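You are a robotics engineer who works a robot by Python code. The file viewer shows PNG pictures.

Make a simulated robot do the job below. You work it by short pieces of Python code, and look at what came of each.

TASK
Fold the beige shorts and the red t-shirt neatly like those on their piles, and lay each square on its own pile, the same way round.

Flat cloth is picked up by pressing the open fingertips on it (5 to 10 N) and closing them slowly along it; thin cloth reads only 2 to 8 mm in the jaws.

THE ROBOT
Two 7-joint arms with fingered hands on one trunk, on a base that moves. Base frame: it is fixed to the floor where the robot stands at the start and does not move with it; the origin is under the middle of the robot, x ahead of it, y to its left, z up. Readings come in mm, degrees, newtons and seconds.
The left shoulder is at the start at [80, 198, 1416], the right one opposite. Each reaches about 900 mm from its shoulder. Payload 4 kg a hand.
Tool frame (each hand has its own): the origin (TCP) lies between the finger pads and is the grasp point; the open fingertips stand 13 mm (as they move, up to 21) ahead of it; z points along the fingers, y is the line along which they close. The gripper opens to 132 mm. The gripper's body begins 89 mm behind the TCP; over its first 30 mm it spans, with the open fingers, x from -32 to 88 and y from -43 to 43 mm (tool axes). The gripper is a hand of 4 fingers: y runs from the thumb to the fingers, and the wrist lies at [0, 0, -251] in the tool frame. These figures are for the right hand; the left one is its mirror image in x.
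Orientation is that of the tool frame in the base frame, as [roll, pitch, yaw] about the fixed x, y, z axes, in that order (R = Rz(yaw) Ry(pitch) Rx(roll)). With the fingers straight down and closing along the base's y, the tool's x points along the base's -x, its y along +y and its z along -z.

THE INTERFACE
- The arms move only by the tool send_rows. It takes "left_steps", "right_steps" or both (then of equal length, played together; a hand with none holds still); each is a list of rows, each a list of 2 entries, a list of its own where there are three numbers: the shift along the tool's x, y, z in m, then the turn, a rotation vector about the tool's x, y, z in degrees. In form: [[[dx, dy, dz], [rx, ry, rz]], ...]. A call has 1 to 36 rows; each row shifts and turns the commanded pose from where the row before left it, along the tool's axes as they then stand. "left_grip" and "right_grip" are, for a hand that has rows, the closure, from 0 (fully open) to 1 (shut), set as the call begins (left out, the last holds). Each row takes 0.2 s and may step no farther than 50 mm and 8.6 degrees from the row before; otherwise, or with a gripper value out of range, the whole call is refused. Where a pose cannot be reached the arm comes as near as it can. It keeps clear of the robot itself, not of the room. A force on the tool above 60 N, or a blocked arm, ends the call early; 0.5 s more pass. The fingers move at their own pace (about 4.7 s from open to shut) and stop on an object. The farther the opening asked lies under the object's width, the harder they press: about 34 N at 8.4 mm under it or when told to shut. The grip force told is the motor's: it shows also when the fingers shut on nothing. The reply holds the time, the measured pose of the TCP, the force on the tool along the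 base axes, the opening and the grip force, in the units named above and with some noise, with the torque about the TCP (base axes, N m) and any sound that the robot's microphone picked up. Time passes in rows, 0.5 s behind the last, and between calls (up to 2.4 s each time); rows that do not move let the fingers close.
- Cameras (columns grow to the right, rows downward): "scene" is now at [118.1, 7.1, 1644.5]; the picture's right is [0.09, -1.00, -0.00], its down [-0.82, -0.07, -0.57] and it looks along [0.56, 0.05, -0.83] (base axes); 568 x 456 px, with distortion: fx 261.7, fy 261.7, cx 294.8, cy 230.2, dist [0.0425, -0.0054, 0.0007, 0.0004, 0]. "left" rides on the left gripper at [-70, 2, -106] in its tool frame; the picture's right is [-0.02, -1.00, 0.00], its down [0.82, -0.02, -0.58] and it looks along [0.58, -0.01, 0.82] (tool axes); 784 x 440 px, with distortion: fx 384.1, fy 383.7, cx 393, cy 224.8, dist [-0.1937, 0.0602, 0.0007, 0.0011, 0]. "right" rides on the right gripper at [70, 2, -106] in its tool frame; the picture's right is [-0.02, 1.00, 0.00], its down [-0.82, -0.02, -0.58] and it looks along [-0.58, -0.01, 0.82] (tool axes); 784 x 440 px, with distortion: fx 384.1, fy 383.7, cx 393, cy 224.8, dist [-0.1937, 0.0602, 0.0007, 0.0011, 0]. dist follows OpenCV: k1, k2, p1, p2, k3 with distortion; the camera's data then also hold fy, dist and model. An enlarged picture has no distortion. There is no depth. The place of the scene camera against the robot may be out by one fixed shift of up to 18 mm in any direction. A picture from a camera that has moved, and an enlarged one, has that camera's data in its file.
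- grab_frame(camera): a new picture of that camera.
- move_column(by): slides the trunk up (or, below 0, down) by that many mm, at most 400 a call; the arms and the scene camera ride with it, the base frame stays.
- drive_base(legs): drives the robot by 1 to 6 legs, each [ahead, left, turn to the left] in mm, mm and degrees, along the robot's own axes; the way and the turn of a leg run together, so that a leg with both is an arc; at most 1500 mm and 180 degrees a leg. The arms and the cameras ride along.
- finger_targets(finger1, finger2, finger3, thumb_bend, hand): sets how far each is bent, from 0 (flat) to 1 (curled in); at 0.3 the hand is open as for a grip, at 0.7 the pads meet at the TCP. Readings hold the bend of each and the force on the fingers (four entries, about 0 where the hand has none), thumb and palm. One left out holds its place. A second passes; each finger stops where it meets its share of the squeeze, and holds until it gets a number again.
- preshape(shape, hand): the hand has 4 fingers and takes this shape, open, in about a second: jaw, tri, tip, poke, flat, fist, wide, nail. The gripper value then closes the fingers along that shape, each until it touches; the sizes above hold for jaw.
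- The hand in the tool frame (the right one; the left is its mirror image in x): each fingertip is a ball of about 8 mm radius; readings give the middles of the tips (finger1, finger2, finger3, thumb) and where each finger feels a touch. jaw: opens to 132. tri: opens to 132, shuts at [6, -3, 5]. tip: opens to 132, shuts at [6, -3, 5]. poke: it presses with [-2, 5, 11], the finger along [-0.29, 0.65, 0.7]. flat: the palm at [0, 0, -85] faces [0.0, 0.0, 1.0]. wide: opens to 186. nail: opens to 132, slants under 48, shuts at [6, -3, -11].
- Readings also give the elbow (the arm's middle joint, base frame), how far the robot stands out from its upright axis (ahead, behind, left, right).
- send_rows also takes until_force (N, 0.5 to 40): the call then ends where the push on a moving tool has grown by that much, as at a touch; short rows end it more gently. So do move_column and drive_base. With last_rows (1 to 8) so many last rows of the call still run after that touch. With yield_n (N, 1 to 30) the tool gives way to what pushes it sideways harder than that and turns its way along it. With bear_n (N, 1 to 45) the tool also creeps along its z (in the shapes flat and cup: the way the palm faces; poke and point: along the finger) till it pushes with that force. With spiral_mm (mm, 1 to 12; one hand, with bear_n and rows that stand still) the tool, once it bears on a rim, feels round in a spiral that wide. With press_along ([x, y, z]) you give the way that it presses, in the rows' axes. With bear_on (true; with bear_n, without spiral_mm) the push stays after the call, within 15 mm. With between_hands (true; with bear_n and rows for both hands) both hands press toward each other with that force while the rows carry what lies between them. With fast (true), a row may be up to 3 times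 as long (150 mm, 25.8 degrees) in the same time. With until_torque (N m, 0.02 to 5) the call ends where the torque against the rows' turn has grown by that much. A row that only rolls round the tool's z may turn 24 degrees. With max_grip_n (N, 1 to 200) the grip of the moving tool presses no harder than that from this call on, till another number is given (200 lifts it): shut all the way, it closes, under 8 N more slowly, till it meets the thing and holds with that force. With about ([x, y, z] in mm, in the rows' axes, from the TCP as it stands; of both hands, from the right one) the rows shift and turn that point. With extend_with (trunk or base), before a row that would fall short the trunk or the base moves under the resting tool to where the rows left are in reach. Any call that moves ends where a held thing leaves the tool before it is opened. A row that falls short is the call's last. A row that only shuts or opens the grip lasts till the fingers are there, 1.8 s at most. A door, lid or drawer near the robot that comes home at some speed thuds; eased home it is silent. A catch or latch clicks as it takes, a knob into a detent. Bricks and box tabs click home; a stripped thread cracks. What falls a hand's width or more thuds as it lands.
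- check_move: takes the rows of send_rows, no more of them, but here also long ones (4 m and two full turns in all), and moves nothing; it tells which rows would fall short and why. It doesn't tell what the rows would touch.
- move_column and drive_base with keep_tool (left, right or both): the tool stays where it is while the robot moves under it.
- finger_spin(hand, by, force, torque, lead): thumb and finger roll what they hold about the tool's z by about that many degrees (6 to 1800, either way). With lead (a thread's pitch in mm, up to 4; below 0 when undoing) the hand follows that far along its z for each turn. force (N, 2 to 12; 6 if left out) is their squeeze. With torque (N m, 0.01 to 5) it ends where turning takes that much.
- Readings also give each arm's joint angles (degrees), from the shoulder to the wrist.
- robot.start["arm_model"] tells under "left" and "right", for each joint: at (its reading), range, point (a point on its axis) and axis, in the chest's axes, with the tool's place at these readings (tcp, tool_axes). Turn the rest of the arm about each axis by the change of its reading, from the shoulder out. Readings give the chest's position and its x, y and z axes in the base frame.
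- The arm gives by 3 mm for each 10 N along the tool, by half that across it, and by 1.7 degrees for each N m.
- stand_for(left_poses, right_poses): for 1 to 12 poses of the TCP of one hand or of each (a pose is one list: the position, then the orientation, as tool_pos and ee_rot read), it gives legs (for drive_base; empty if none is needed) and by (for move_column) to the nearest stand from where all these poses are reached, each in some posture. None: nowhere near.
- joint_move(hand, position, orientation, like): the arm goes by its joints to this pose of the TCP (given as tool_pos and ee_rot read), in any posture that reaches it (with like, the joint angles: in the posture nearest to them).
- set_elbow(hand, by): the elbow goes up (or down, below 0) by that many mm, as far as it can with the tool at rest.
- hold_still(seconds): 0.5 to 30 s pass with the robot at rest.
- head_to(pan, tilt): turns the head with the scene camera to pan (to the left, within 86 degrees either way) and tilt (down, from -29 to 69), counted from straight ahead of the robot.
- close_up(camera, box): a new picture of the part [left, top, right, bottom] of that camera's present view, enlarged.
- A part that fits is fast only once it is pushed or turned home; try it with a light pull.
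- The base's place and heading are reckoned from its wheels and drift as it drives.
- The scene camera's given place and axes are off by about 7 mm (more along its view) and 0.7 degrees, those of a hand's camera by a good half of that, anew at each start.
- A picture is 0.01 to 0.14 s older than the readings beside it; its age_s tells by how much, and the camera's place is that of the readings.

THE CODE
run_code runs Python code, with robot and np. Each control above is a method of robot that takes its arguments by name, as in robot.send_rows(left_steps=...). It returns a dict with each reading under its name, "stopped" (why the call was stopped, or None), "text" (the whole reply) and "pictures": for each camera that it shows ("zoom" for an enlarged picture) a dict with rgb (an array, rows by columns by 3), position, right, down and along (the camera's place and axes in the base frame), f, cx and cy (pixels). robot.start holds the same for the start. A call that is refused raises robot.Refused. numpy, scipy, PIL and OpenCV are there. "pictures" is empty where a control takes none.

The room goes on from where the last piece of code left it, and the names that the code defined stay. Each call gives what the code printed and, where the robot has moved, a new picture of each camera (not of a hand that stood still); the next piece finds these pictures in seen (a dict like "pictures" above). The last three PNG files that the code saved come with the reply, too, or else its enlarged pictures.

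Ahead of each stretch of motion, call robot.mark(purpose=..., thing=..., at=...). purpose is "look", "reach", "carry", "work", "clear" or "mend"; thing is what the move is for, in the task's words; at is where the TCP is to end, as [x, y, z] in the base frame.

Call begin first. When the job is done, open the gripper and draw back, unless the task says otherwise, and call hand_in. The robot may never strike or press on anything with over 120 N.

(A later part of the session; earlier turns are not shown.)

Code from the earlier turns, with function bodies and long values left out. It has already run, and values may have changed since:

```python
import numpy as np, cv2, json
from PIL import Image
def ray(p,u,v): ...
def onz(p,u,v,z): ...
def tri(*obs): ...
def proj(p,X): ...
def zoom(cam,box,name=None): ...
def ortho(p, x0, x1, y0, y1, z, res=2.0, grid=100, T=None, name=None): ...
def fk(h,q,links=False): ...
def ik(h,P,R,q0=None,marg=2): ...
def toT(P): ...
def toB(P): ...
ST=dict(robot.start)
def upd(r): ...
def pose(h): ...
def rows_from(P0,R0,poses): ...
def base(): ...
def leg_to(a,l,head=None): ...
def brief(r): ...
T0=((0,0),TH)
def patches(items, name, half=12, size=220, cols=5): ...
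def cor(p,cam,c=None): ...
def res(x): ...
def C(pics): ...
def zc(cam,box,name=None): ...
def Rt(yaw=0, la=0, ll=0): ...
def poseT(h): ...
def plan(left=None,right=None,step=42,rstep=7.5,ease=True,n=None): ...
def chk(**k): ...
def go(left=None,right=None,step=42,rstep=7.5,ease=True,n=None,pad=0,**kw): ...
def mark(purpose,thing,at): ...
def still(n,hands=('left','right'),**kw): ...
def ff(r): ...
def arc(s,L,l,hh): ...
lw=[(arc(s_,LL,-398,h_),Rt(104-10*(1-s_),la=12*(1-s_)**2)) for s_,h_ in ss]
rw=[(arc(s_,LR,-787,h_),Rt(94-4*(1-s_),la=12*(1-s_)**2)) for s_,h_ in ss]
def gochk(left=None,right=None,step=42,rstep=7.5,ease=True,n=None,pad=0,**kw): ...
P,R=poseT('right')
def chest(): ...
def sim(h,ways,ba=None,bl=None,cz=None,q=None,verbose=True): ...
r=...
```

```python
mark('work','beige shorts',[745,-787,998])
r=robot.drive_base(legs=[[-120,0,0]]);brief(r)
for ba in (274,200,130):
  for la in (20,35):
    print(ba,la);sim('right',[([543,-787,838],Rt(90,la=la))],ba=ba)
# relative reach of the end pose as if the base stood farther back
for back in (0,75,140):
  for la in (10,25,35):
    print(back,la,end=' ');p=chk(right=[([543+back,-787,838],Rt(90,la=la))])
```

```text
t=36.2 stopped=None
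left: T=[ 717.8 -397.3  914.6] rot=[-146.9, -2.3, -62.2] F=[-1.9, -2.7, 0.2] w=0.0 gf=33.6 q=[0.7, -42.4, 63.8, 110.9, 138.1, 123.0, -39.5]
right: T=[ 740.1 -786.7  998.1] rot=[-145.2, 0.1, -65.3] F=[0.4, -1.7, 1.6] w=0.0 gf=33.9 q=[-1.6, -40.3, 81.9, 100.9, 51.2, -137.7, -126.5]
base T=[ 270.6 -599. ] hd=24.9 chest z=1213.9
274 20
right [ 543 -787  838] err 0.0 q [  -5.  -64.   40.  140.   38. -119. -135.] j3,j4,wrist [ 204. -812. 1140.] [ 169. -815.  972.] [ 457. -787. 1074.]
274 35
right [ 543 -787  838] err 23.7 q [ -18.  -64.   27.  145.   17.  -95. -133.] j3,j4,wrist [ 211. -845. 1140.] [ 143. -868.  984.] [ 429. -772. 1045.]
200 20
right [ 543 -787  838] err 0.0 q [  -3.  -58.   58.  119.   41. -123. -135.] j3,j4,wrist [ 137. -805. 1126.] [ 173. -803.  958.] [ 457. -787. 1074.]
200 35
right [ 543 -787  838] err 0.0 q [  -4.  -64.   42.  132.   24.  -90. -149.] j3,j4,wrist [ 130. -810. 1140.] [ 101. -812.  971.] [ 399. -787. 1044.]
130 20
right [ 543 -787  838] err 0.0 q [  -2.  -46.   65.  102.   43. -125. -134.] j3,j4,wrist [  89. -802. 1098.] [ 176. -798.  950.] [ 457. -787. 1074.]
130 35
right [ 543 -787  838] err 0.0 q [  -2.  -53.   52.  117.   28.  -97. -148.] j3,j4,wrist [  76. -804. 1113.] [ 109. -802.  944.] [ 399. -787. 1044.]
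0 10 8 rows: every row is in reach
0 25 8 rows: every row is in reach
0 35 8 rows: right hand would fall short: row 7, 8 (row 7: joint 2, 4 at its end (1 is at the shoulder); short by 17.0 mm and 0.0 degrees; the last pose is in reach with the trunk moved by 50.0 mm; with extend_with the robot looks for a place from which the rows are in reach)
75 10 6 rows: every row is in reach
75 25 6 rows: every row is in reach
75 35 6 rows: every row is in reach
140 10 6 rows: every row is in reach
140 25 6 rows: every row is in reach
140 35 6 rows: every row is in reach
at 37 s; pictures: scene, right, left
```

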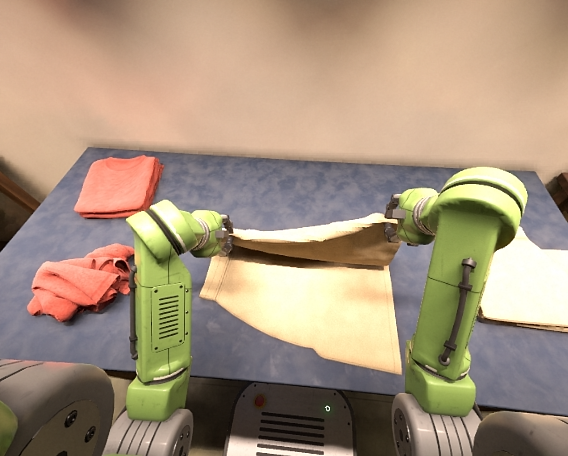

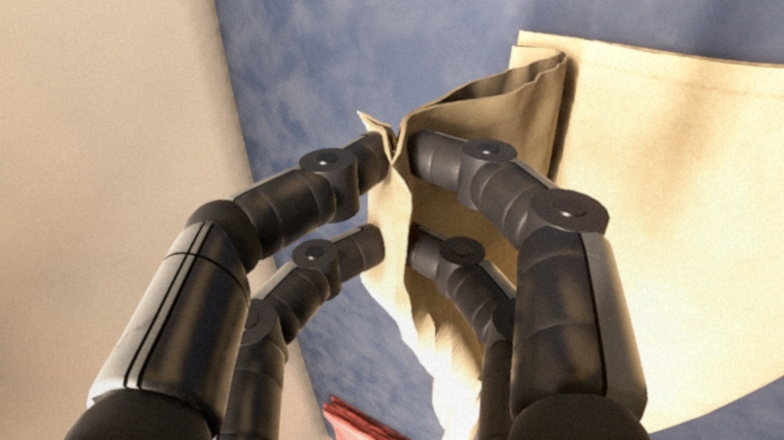

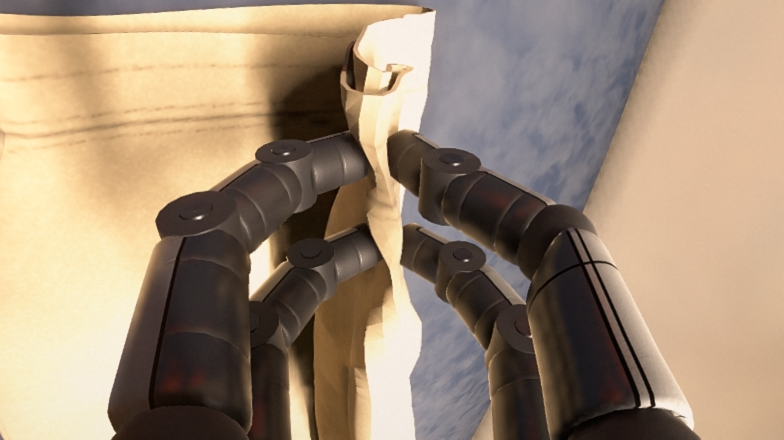

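```python
def top(x0,x1,y0,y1,z,res=0.8,grid=50,name='o1.png',nx=2,ny=2,pics=None):
    sc_=cor(robot.grab_frame(camera='scene')['pictures']['scene'],'scene')
    zq=[]
    xs=np.linspace(x0,x1,nx+1);ys=np.linspace(y0,y1,ny+1)
    for i in range(nx):
        for j in range(ny):
            uv=proj(sc_,toB(np.array([[xs[i+a],ys[j+b],z] for a in(0,1) for b in(0,1)])))
            lo=np.clip(uv.min(0)-3,0,[568,456]);hi=np.clip(uv.max(0)+3,0,[568,456])
            if (hi-lo).min()>12: zq.append(zc('scene',[float(lo[0]),float(lo[1]),float(hi[0]),float(hi[1])]))
    ortho([sc_]+zq,x0,x1,y0,y1,z,res=res,grid=grid,T=T0,name=name);return [sc_]+zq
_=top(400,950,-950,-250,806,res=0.7)
zH=zc('scene',[15,225,150,335],'zb.png')
```

```text
at 37 s; pictures: o1.png, zb.png
```

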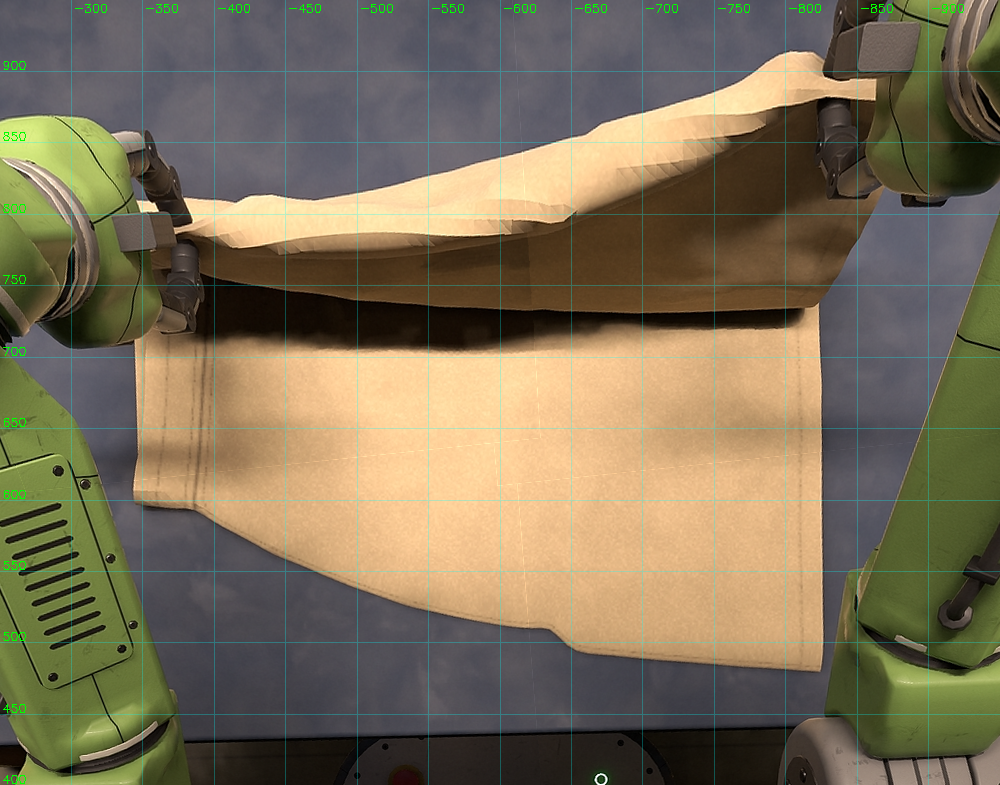

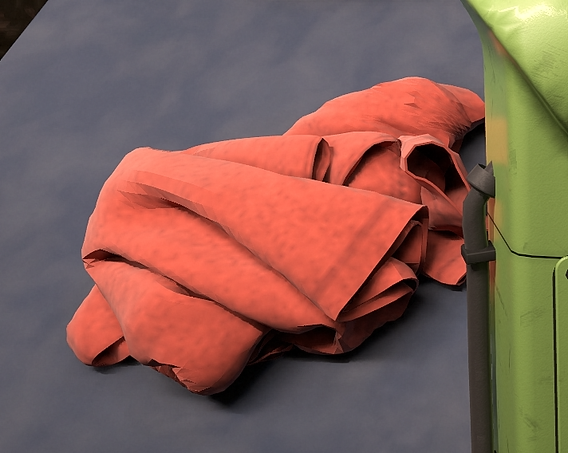

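```python
mark('work','beige shorts',[541,-787,836])
r=gochk(left=[([680,-398,885],Rt(86,la=32)),([646,-398,838],Rt(79,la=30))],right=[([620,-787,915],Rt(88,la=30)),([541,-787,836],Rt(86,la=26))],step=25,rstep=5)
_=top(400,950,-950,-250,810,res=0.7)
```

```text
t=40.3 stopped=None
left: T=[ 646.7 -398.3  837.4] rot=[-150.4, 5.3, -75.2] F=[-2.4, -2.3, 0.9] w=0.0 gf=34.3 q=[1.0, -51.9, 46.8, 124.5, 146.0, 108.7, -47.2]
right: T=[ 542.3 -787.   834.6] rot=[-154.1, 1.7, -69.2] F=[0.5, -2.1, 1.1] w=0.0 gf=34.2 q=[-6.8, -67.2, 33.7, 144.4, 28.8, -102.8, -137.0]
base T=[ 270.8 -599. ] hd=24.9 chest z=1210.5
left joints allow a turn about the tool's z of: [130.0, -220.0]
right joints allow a turn about the tool's z of: [310.0, -30.0]
at 40 s; pictures: scene, right, left, o1.png
```

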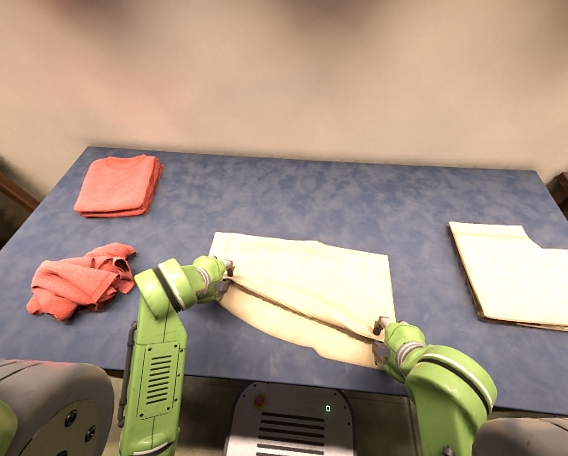

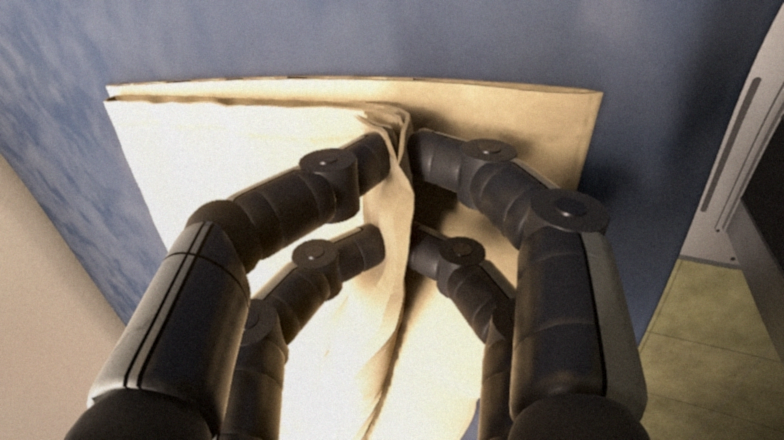

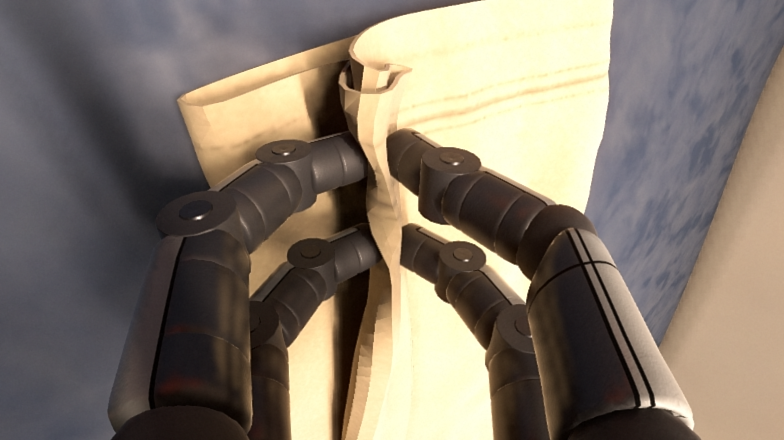

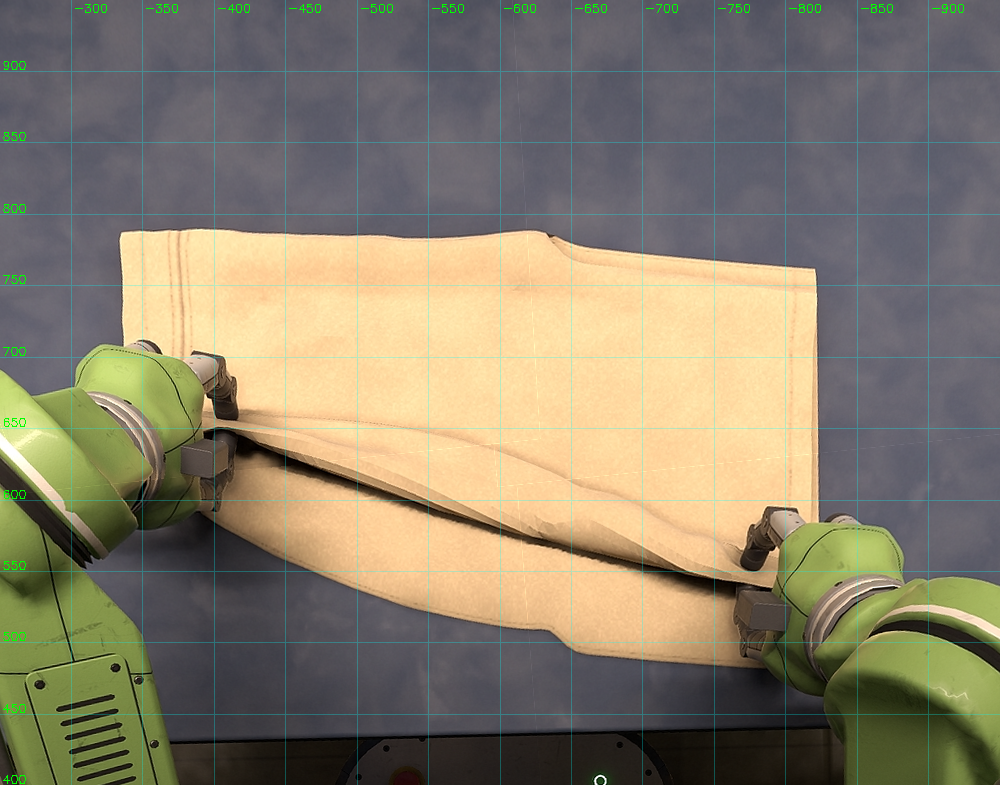

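```python
_=zc('scene',[205,245,400,370],'za.png')
_=zc('right',[280,240,520,440],'zb.png')
_=zc('left',[280,240,520,440],'zc.png')
```

```text
at 40 s; pictures: za.png, zb.png, zc.png
```

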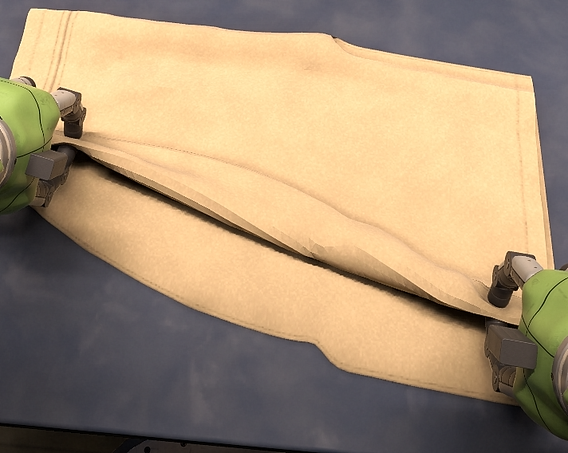

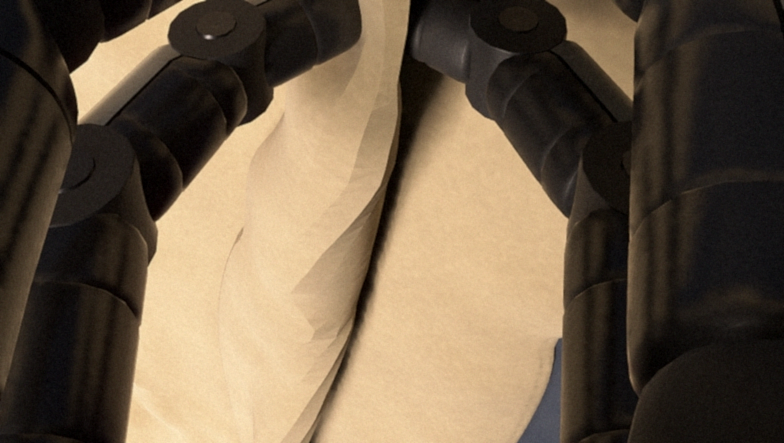

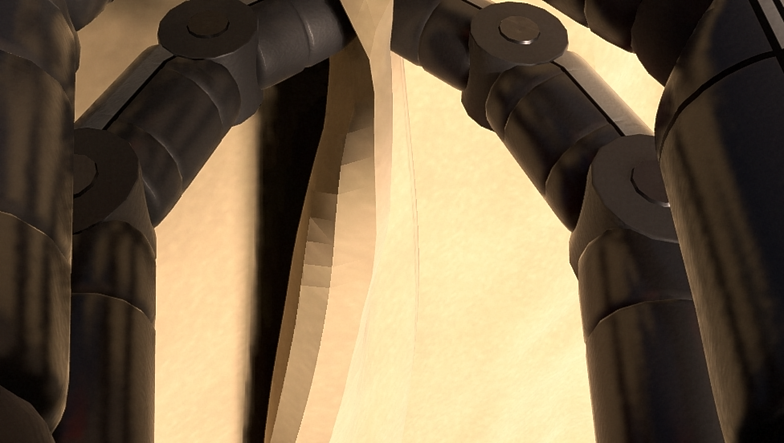

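```python
mark('clear','beige shorts',[547,-787,842])
r=go(left=[([650,-398,844],None)],right=[([547,-787,842],None)],n=3,pad=7,left_grip=0.62,right_grip=0.62)
_=top(400,950,-950,-250,810,res=0.7)
```

```text
t=42.4 stopped=None
left: T=[ 650.2 -398.1  844. ] rot=[-150.4, 5.3, -75.2] F=[-3.6, -2.1, 0.4] w=51.2 gf=0.1 q=[1.0, -52.2, 49.2, 123.4, 145.3, 110.1, -48.0]
right: T=[ 546.7 -786.6  842.1] rot=[-154.1, 1.7, -69.2] F=[1.4, -2.5, 0.4] w=51.0 gf=0.1 q=[-6.8, -65.6, 34.4, 144.8, 30.5, -106.6, -135.4]
base T=[ 270.8 -599. ] hd=24.9 chest z=1210.4
left joints allow a turn about the tool's z of: [130.0, -230.0]
right joints allow a turn about the tool's z of: [310.0, -30.0]
at 42 s; pictures: scene, right, left, o1.png
```

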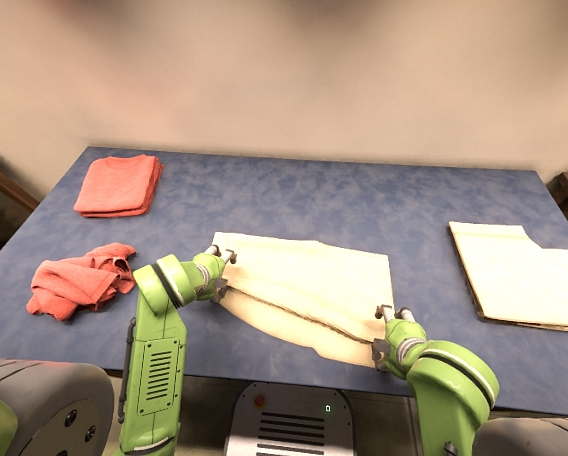

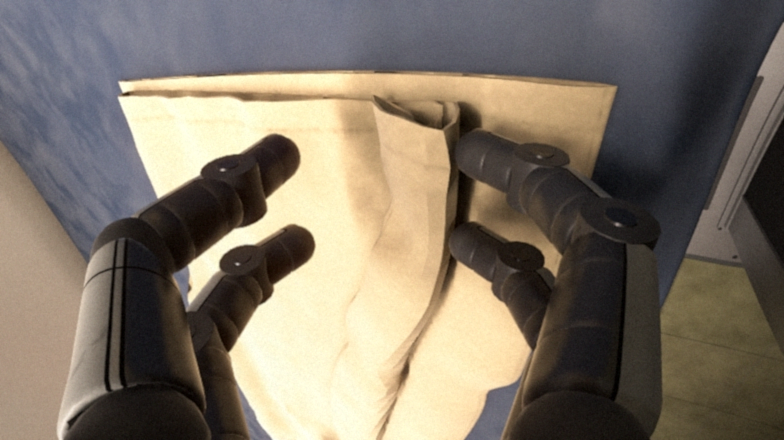

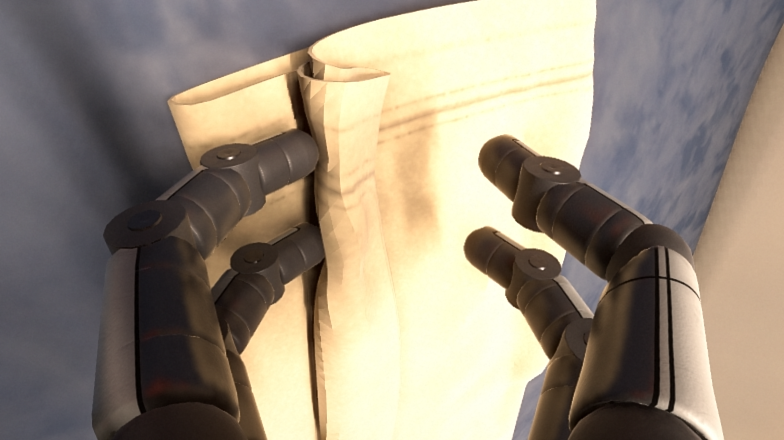

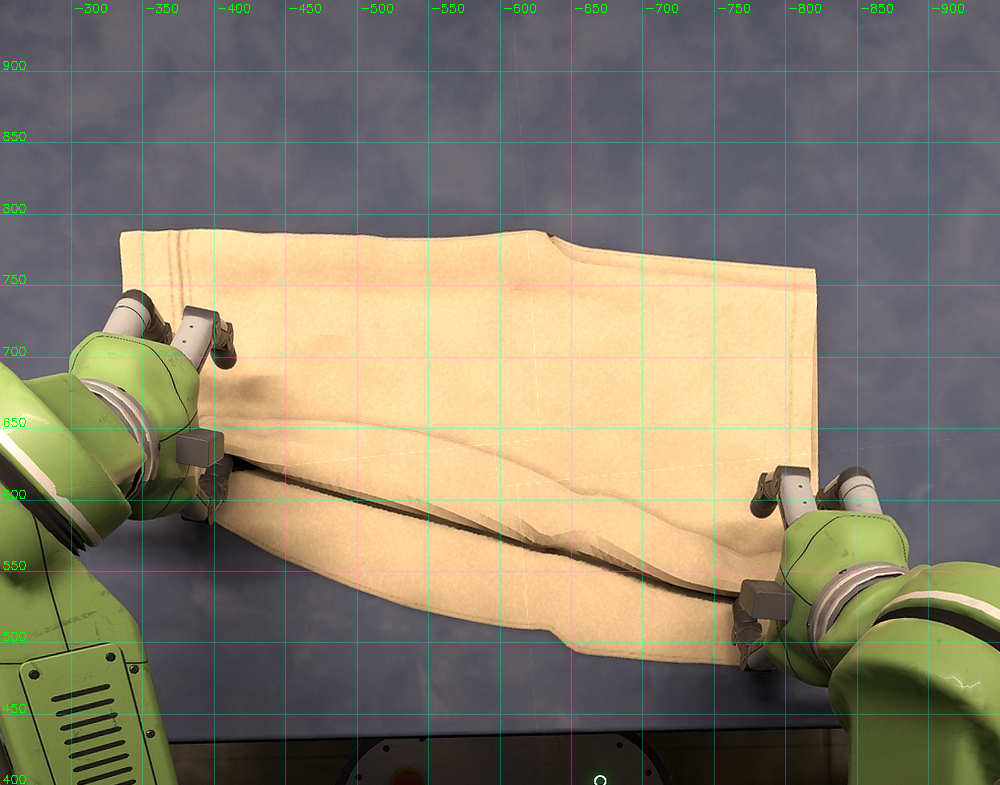

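```python
S4=C(seen)
pts=[[762,-822,808],[750,-820,814],[788,-335,815],[560,-812,822]]
it=[]
for X in pts[:2]: it+=[('scene',toB(X),S4['scene']),('right',toB(X),S4['right'])]
def patchesc(items,name,half=12,size=260,cols=4):
    tiles=[];zs=[]
    for cam,X,p in items:
        u,v=proj(p,X)[0];hf=half if cam=='scene' else half*3
        h,w=p['rgb'].shape[:2]
        bw=max(w/12,hf+2);bh=max(h/12,hf+2)
        uc=np.clip(u,bw,w-bw);vc=np.clip(v,bh,h-bh)
        z=zc(cam,[float(uc-bw),float(vc-bh),float(uc+bw),float(vc+bh)])
        u2,v2=proj(z,X)[0];k=z['f']/p['f']*hf*2/size
        M=np.array([[k,0,u2-k*size/2],[0,k,v2-k*size/2]])
        t=cv2.warpAffine(np.ascontiguousarray(z['rgb']),M,(size,size),flags=cv2.WARP_INVERSE_MAP|cv2.INTER_CUBIC)
        cv2.drawMarker(t,(size//2,size//2),(0,0,255),cv2.MARKER_CROSS,10,1)
        cv2.putText(t,f"{len(tiles)} {cam}",(8,size-6),0,0.45,(0,255,0),1)
        tiles.append(t);zs.append((z,M))
    while len(tiles)%cols: tiles.append(np.zeros((size,size,3),np.uint8))
    Image.fromarray(np.vstack([np.hstack(tiles[i:i+cols]) for i in range(0,len(tiles),cols)])).save(name)
    def pick(i,u,v):
        z,M=zs[i];return (z,*(M@np.array([u-size*(i%cols),v-size*(i//cols),1.])))
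    return pick
pk=patchesc(it,'p1.png')
_=zc('right',[340,60,500,160],'zb.png')
_=zc('left',[270,30,430,130],'zc.png')
```

```text
at 42 s; pictures: p1.png, zb.png, zc.png
```

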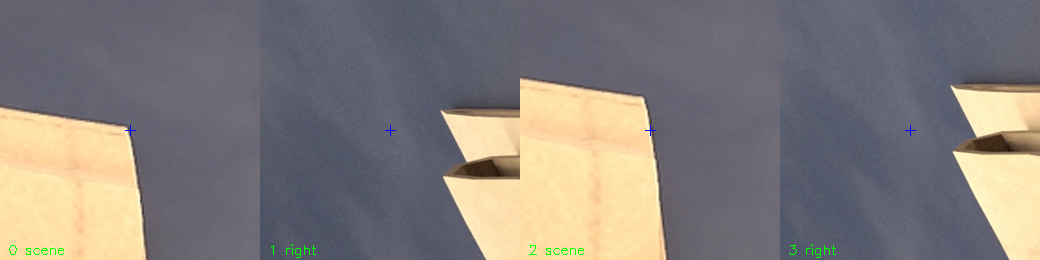

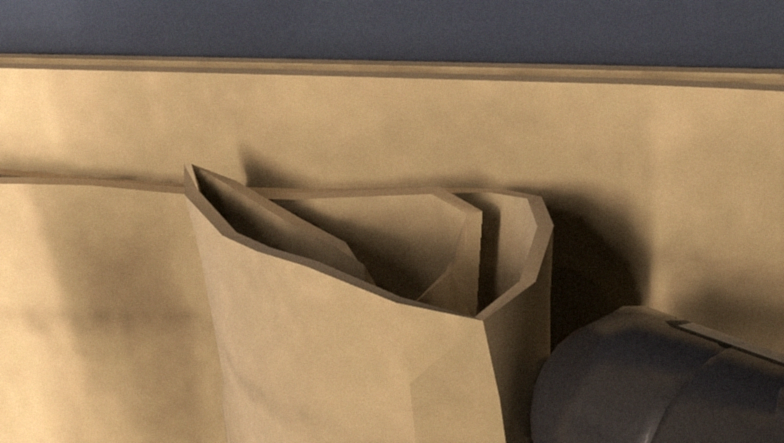

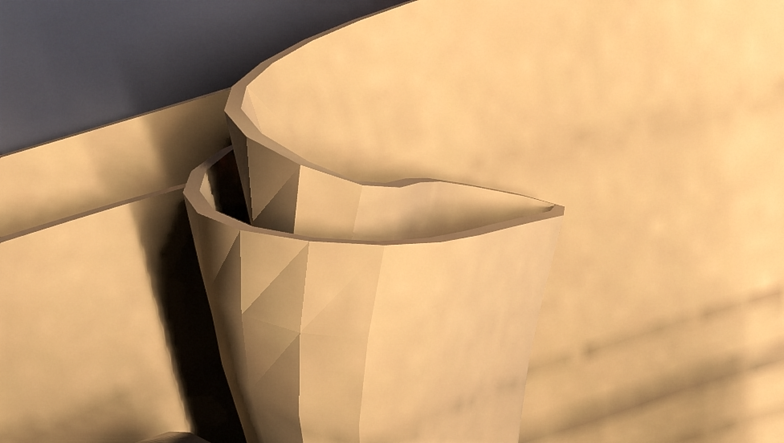

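```python
for a_,b_ in (((0,129,127),(1,442,111)),((0,137,187),(1,443,177))):
    X,e=tri(pk(*a_),pk(*b_));print(toT(X).round(1),e)
lw=[([660,-405,875],Rt(60,la=25)),([690,-470,870],Rt(10,la=15)),([692,-480,833],Rt(-6,la=14))]
rw=[([560,-780,875],Rt(65,la=24)),([622,-705,870],Rt(0,la=15)),([628,-695,833],Rt(-22,la=14))]
p=chk(left=lw,right=rw)
```

```text
[ 767.8 -823.7  797.7] [1.7, 1.7]
[ 740.8 -818.3  815.2] [1.4, 1.4]
16 rows: every row is in reach
at 42 s; pictures: scene
```

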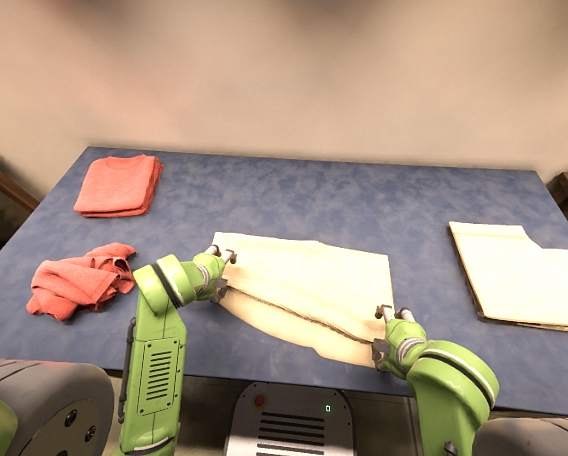

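```python
lw[-1]=([692,-480,829],lw[-1][1]);rw[-1]=([628,-695,829],rw[-1][1])
mark('mend','beige shorts',[560,-695,829])
r=gochk(left=lw,right=rw,left_grip=0.24,right_grip=0.24)
if r and r['stopped'] is None and max(r['left_contact_force'][2],r['right_contact_force'][2])<5:
    r=robot.drive_base(legs=[[-70,0,0]]);brief(r)
_=top(400,950,-950,-250,810,res=0.7)
```

```text
t=46.1 stopped=None
left: T=[ 693.1 -479.5  828.6] rot=[178.3, 13.8, -161.9] F=[-2.6, -2.0, -0.2] w=97.5 gf=0.1 q=[-16.0, -42.8, 74.3, 84.8, 129.6, 129.2, -128.5]
right: T=[ 628.8 -695.3  829.3] rot=[174.6, 12.9, -178.0] F=[1.3, -0.2, 1.3] w=97.5 gf=0.1 q=[-24.7, -54.0, 71.3, 99.3, 41.4, -130.7, 2.4]
base T=[ 270.8 -599. ] hd=24.9 chest z=1217.3
left joints allow a turn about the tool's z of: [50.0, -330.0]
right joints allow a turn about the tool's z of: [170.0, -200.0]
t=51.0 stopped=None
left: T=[ 622.4 -480.5  828.1] rot=[178.4, 13.8, -161.8] F=[-2.2, -2.9, -0.4] w=97.5 gf=0.1 q=[-16.0, -42.9, 74.2, 85.0, 129.7, 129.1, -128.3]
right: T=[ 558.5 -696.4  829. ] rot=[174.7, 12.8, -178.1] F=[0.6, -1.5, 1.4] w=97.8 gf=0.1 q=[-24.6, -53.9, 71.3, 99.2, 41.5, -130.7, 2.4]
base T=[ 202.4 -602.2] hd=25.0 chest z=1217.3
at 51 s; pictures: scene, right, left, o1.png
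```

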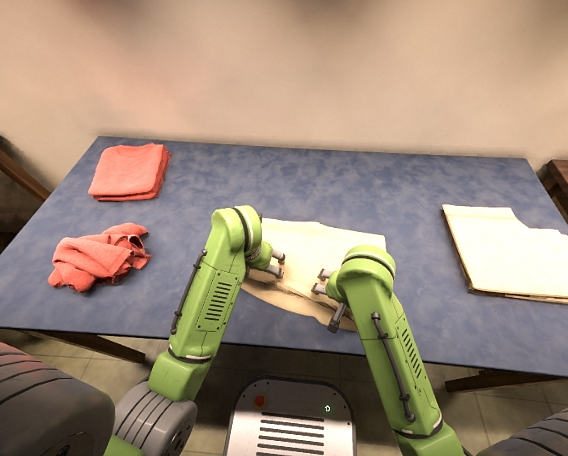

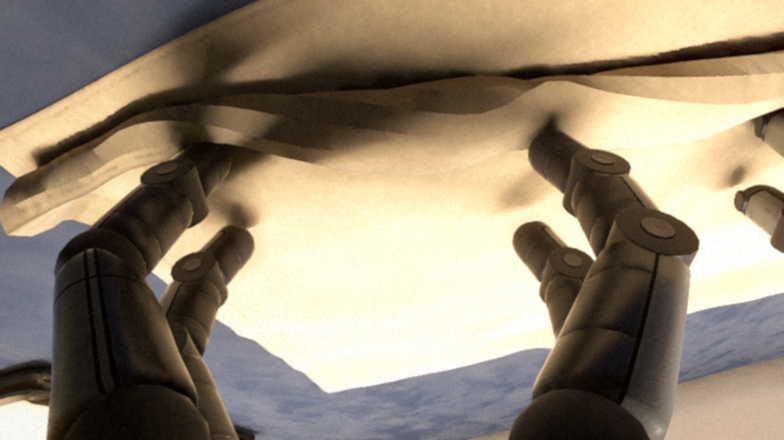

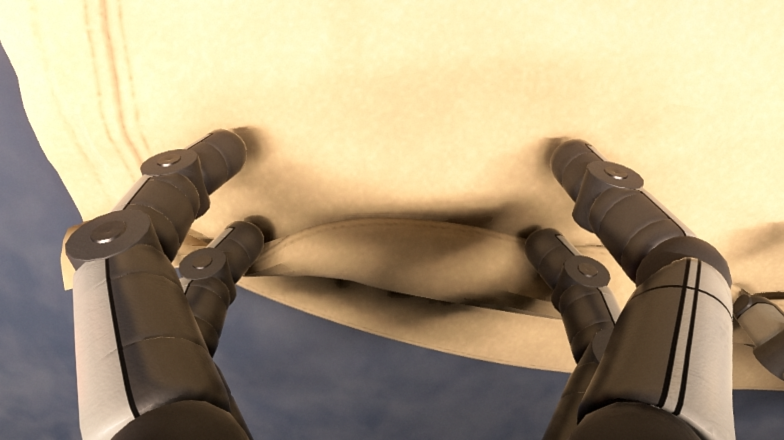

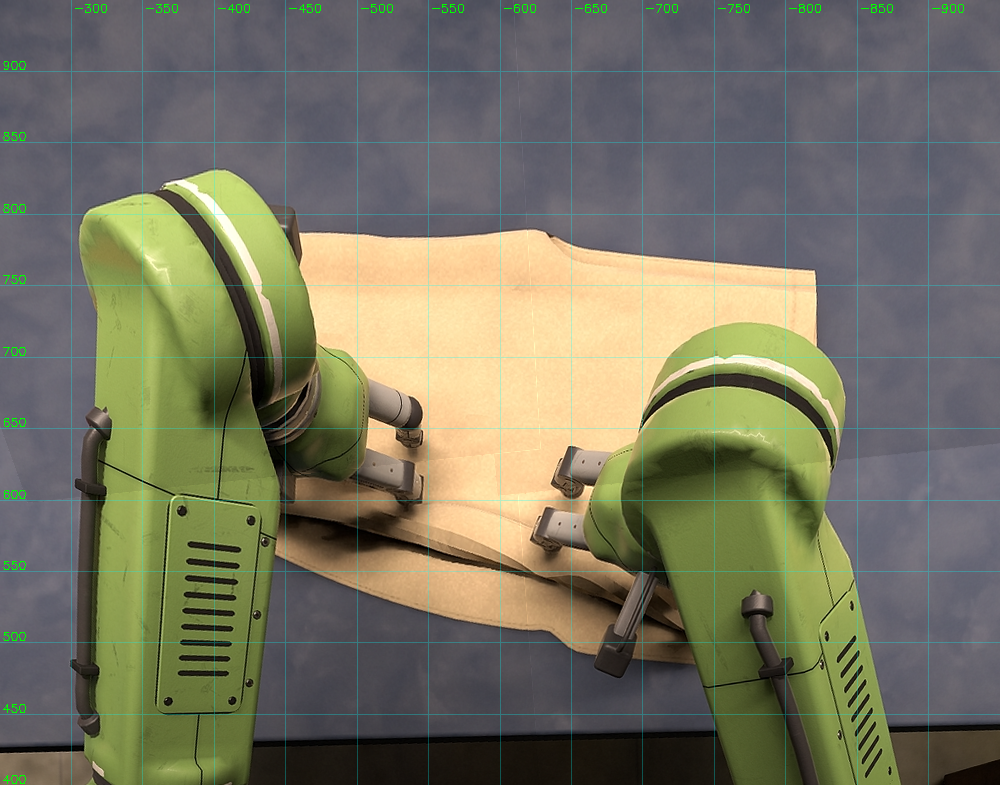

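```python
mark('mend','beige shorts',[490,-696,870])
r=gochk(left=[([565,-481,829],None),([545,-478,840],None),([560,-440,900],Rt(-3,la=5))],right=[([508,-697,829],None),([492,-700,840],Rt(-20,la=10)),([510,-790,900],Rt(-10,la=3))],step=18)
_=top(400,950,-950,-250,810,res=0.7)
```

```text
NOT RUN: right hand would fall short: row 10, 11, 12 (row 10: joint 2, 6 at its end (1 is at the shoulder); short by 7.0 mm and 1.0 degrees; the last pose is in reach with the trunk moved by 50.0 mm; with extend_with the robot looks for a place from which the rows are in reach)
at 51 s; pictures: scene, o1.png
```

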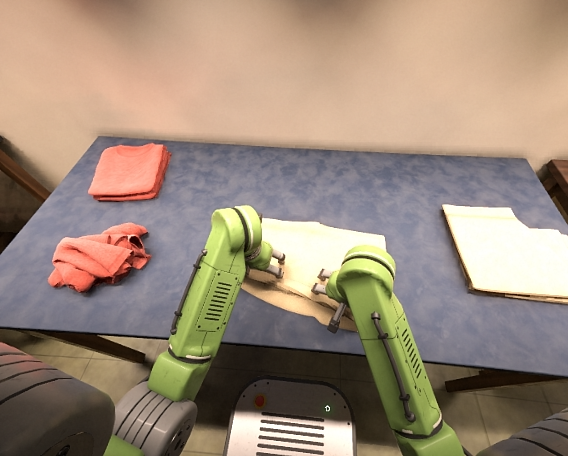

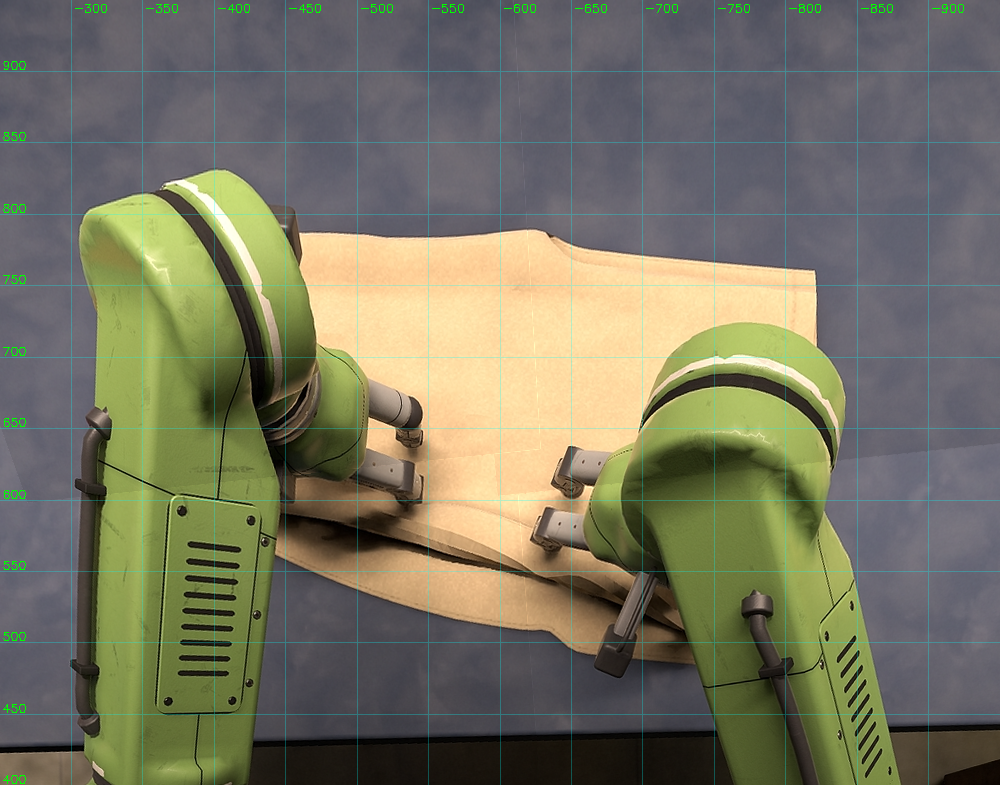

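```python
mark('mend','beige shorts',[492,-700,960])
r=gochk(left=[([565,-481,829],None),([545,-478,838],None)],right=[([508,-697,829],None),([492,-700,838],None)],step=18)
if r:
    r=robot.move_column(by=120);brief(r)
_=top(400,950,-950,-250,810,res=0.7)
```

```text
t=52.7 stopped=None
left: T=[ 545.1 -477.8  838.4] rot=[178.4, 13.9, -161.8] F=[-1.4, -2.2, 0.0] w=97.5 gf=0.0 q=[-20.7, -55.6, 68.9, 106.1, 124.5, 135.0, -128.3]
right: T=[ 492.2 -700.5  838. ] rot=[174.6, 12.9, -178.1] F=[2.7, -1.4, 1.1] w=97.8 gf=0.1 q=[-32.6, -67.5, 69.6, 113.5, 39.6, -130.4, 9.7]
base T=[ 202.6 -602.3] hd=25.0 chest z=1213.7
left joints allow a turn about the tool's z of: [50.0, -320.0]
right joints allow a turn about the tool's z of: [160.0, -200.0]
t=54.7 stopped=None
left: T=[ 545.2 -477.8  957.5] rot=[178.4, 13.8, -161.8] F=[-2.4, -0.7, -0.1] w=97.5 gf=0.1 q=[-20.7, -56.3, 70.2, 105.4, 124.6, 134.9, -128.2]
right: T=[ 491.7 -700.4  957.6] rot=[174.7, 12.8, -178.1] F=[0.5, -1.6, 1.2] w=97.8 gf=0.0 q=[-32.7, -67.3, 69.6, 113.8, 40.2, -131.5, 10.3]
base T=[ 202.5 -602.2] hd=25.0 chest z=1330.9
at 55 s; pictures: scene, right, left, o1.png
```

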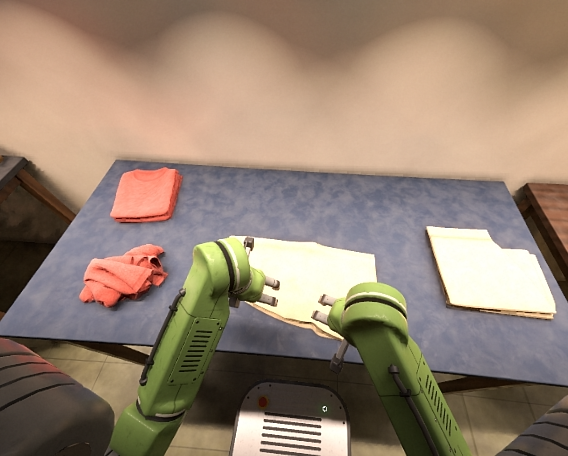

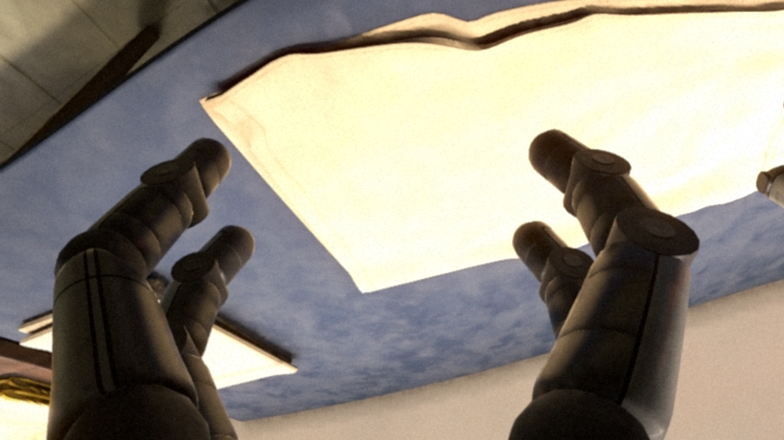

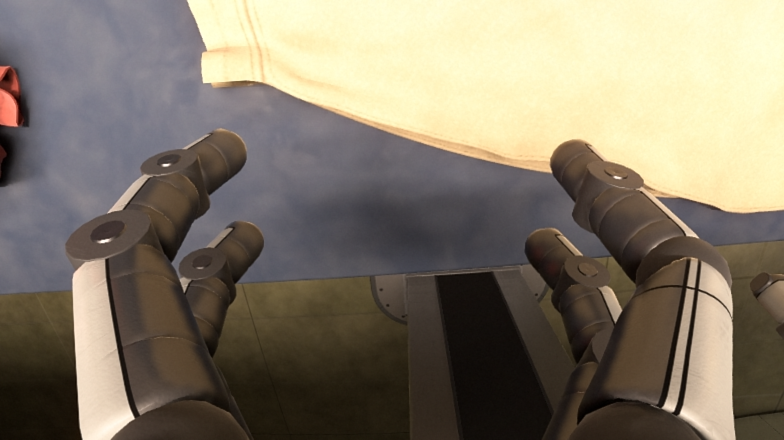

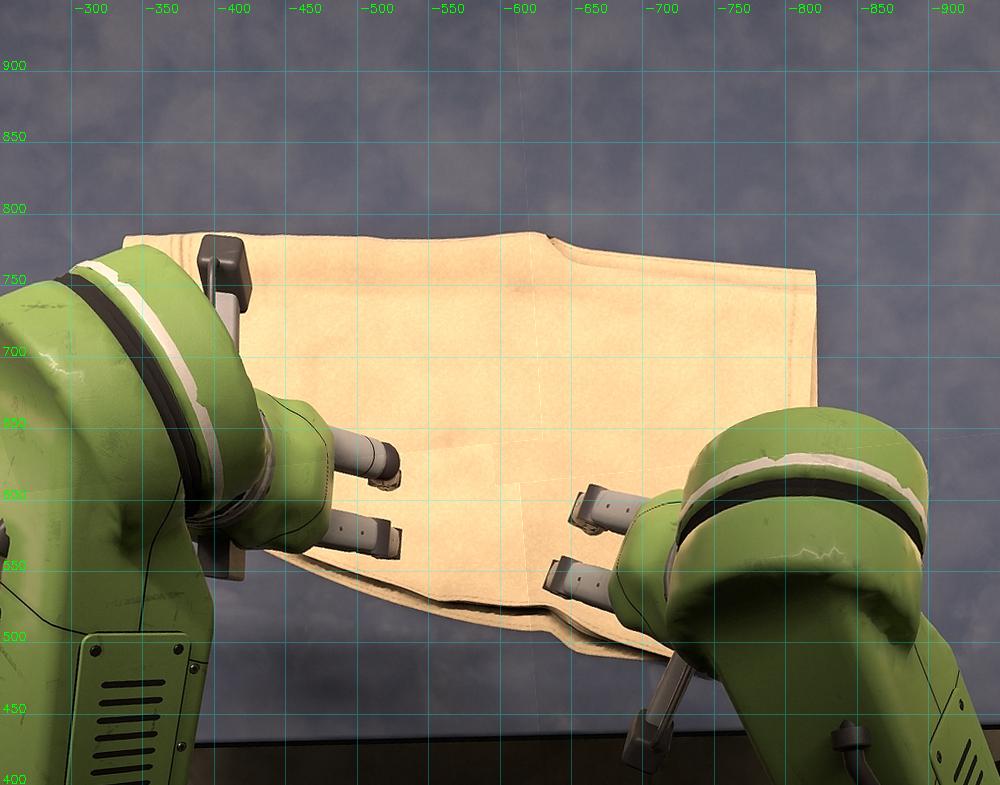

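```python
S5=C(seen)
a=zc('right',[180,0,480,170]);b=zc('right',[420,0,720,170]);c=zc('left',[170,0,410,135]);d=zc('scene',[415,215,565,330])
Image.fromarray(np.vstack([np.hstack([a['rgb'],b['rgb']]),np.hstack([c['rgb'],cv2.resize(d['rgb'],(784,c['rgb'].shape[0]))])])).save('za.png')
zP=d;Image.fromarray(d['rgb']).save('zb.png')
_=ortho([S5['scene'],d],550,950,-1400,-950,825,res=0.5,grid=50,T=T0,name='o1.png')
```

```text
at 55 s; pictures: za.png, zb.png, o1.png
```

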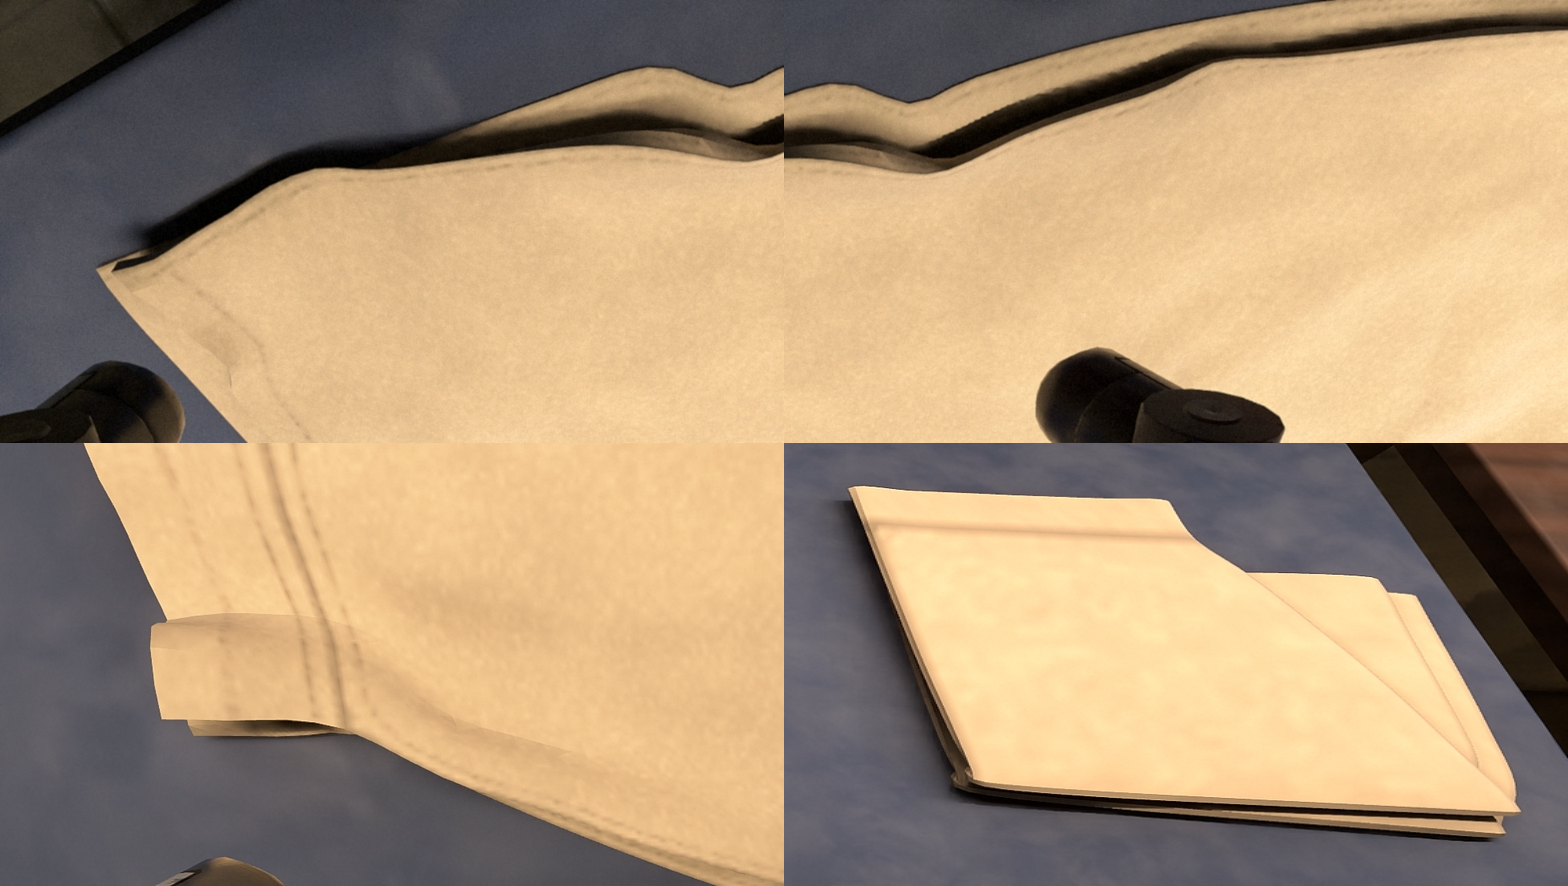

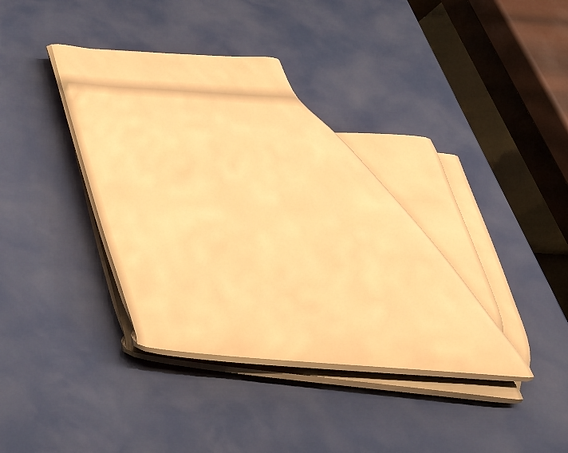

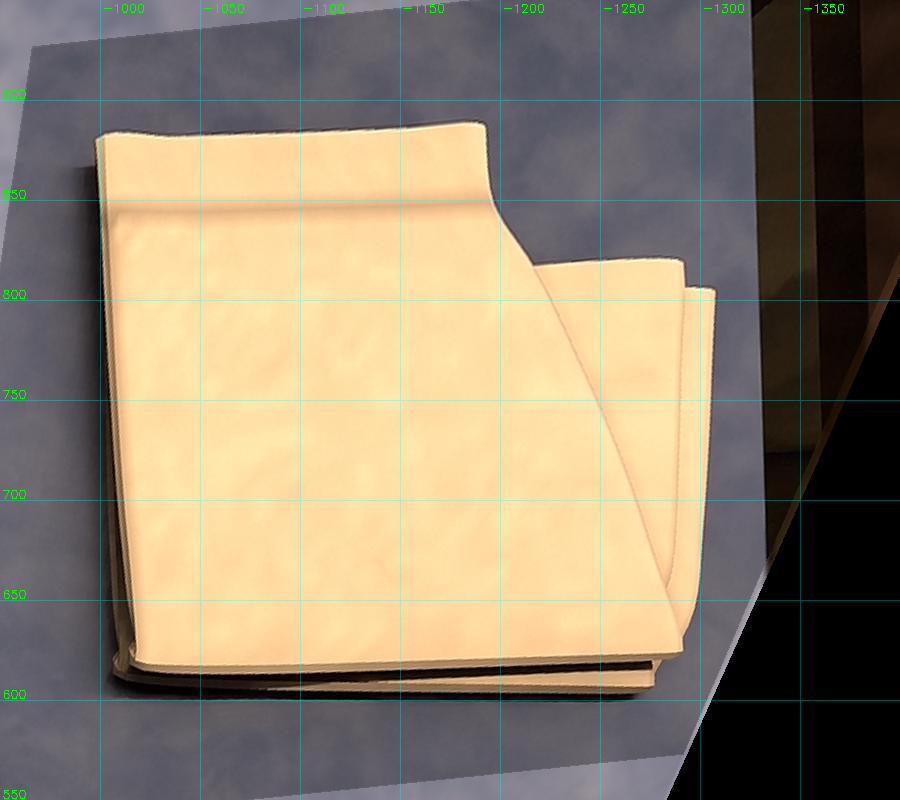

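```python
def rel(P,ba,bl,cz=None):
    b=toT(base()[:2]);return [P[0]-ba+b[0],P[1]-bl+b[1],P[2]+(0 if cz is None else ST['chest position'][2]-cz)]
for ba,bl in ((230,-500),(200,-450),(200,-550)):
    print('---',ba,bl)
    r_=lambda P: rel(P,ba,bl)
    park=r_([560,-180,960])
    p=chk(left=[(park,Rt(0))]*5,right=[(r_([690,-365,870]),Rt(0)),(r_([690,-365,817]),Rt(0)),(r_([690,-590,1010]),Rt(0,ll=10)),(r_([690,-750,920]),Rt(0,ll=35)),(r_([690,-830,840]),Rt(0,ll=50))])
    p=chk(left=[(r_([755,-450,900]),Rt(0)),(r_([755,-615,817]),Rt(0))],right=[(r_([535,-680,900]),Rt(0)),(r_([535,-615,817]),Rt(0))])
```

```text
--- 230 -500
33 rows: left hand would fall short: row 4, 5, 6, 7, 8, 9, 10 (row 4: the arm would meet the robot's body; short by 7.0 mm and 0.0 degrees; the last pose is in reach with the trunk moved by 50.0 mm; with extend_with the robot looks for a place from which the rows are in reach)
12 rows: every row is in reach
--- 200 -450
32 rows: left hand would fall short: row 6, 7, 8, 9 (row 6: the arm would meet the robot's body; short by 13.0 mm and 1.0 degrees; the last pose is in reach with the trunk moved by 50.0 mm; with extend_with the robot looks for a place from which the rows are in reach)
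12 rows: left hand would fall short: row 12 (row 12: the arm is stretched; short by 20.0 mm and 0.0 degrees; the last pose is in reach with the trunk moved by -50.0 mm; with extend_with the robot looks for a place from which the rows are in reach)
--- 200 -550
36 rows: left hand would fall short: row 4, 5, 6, 7, 8, 9, 10, 11, 12 (row 4: the arm would meet the robot's body; short by 12.0 mm and 1.0 degrees; another posture of the arm reaches the last pose; with extend_with the robot looks for a place from which the rows are in reach)
12 rows: every row is in reach
at 55 s; pictures: scene
```

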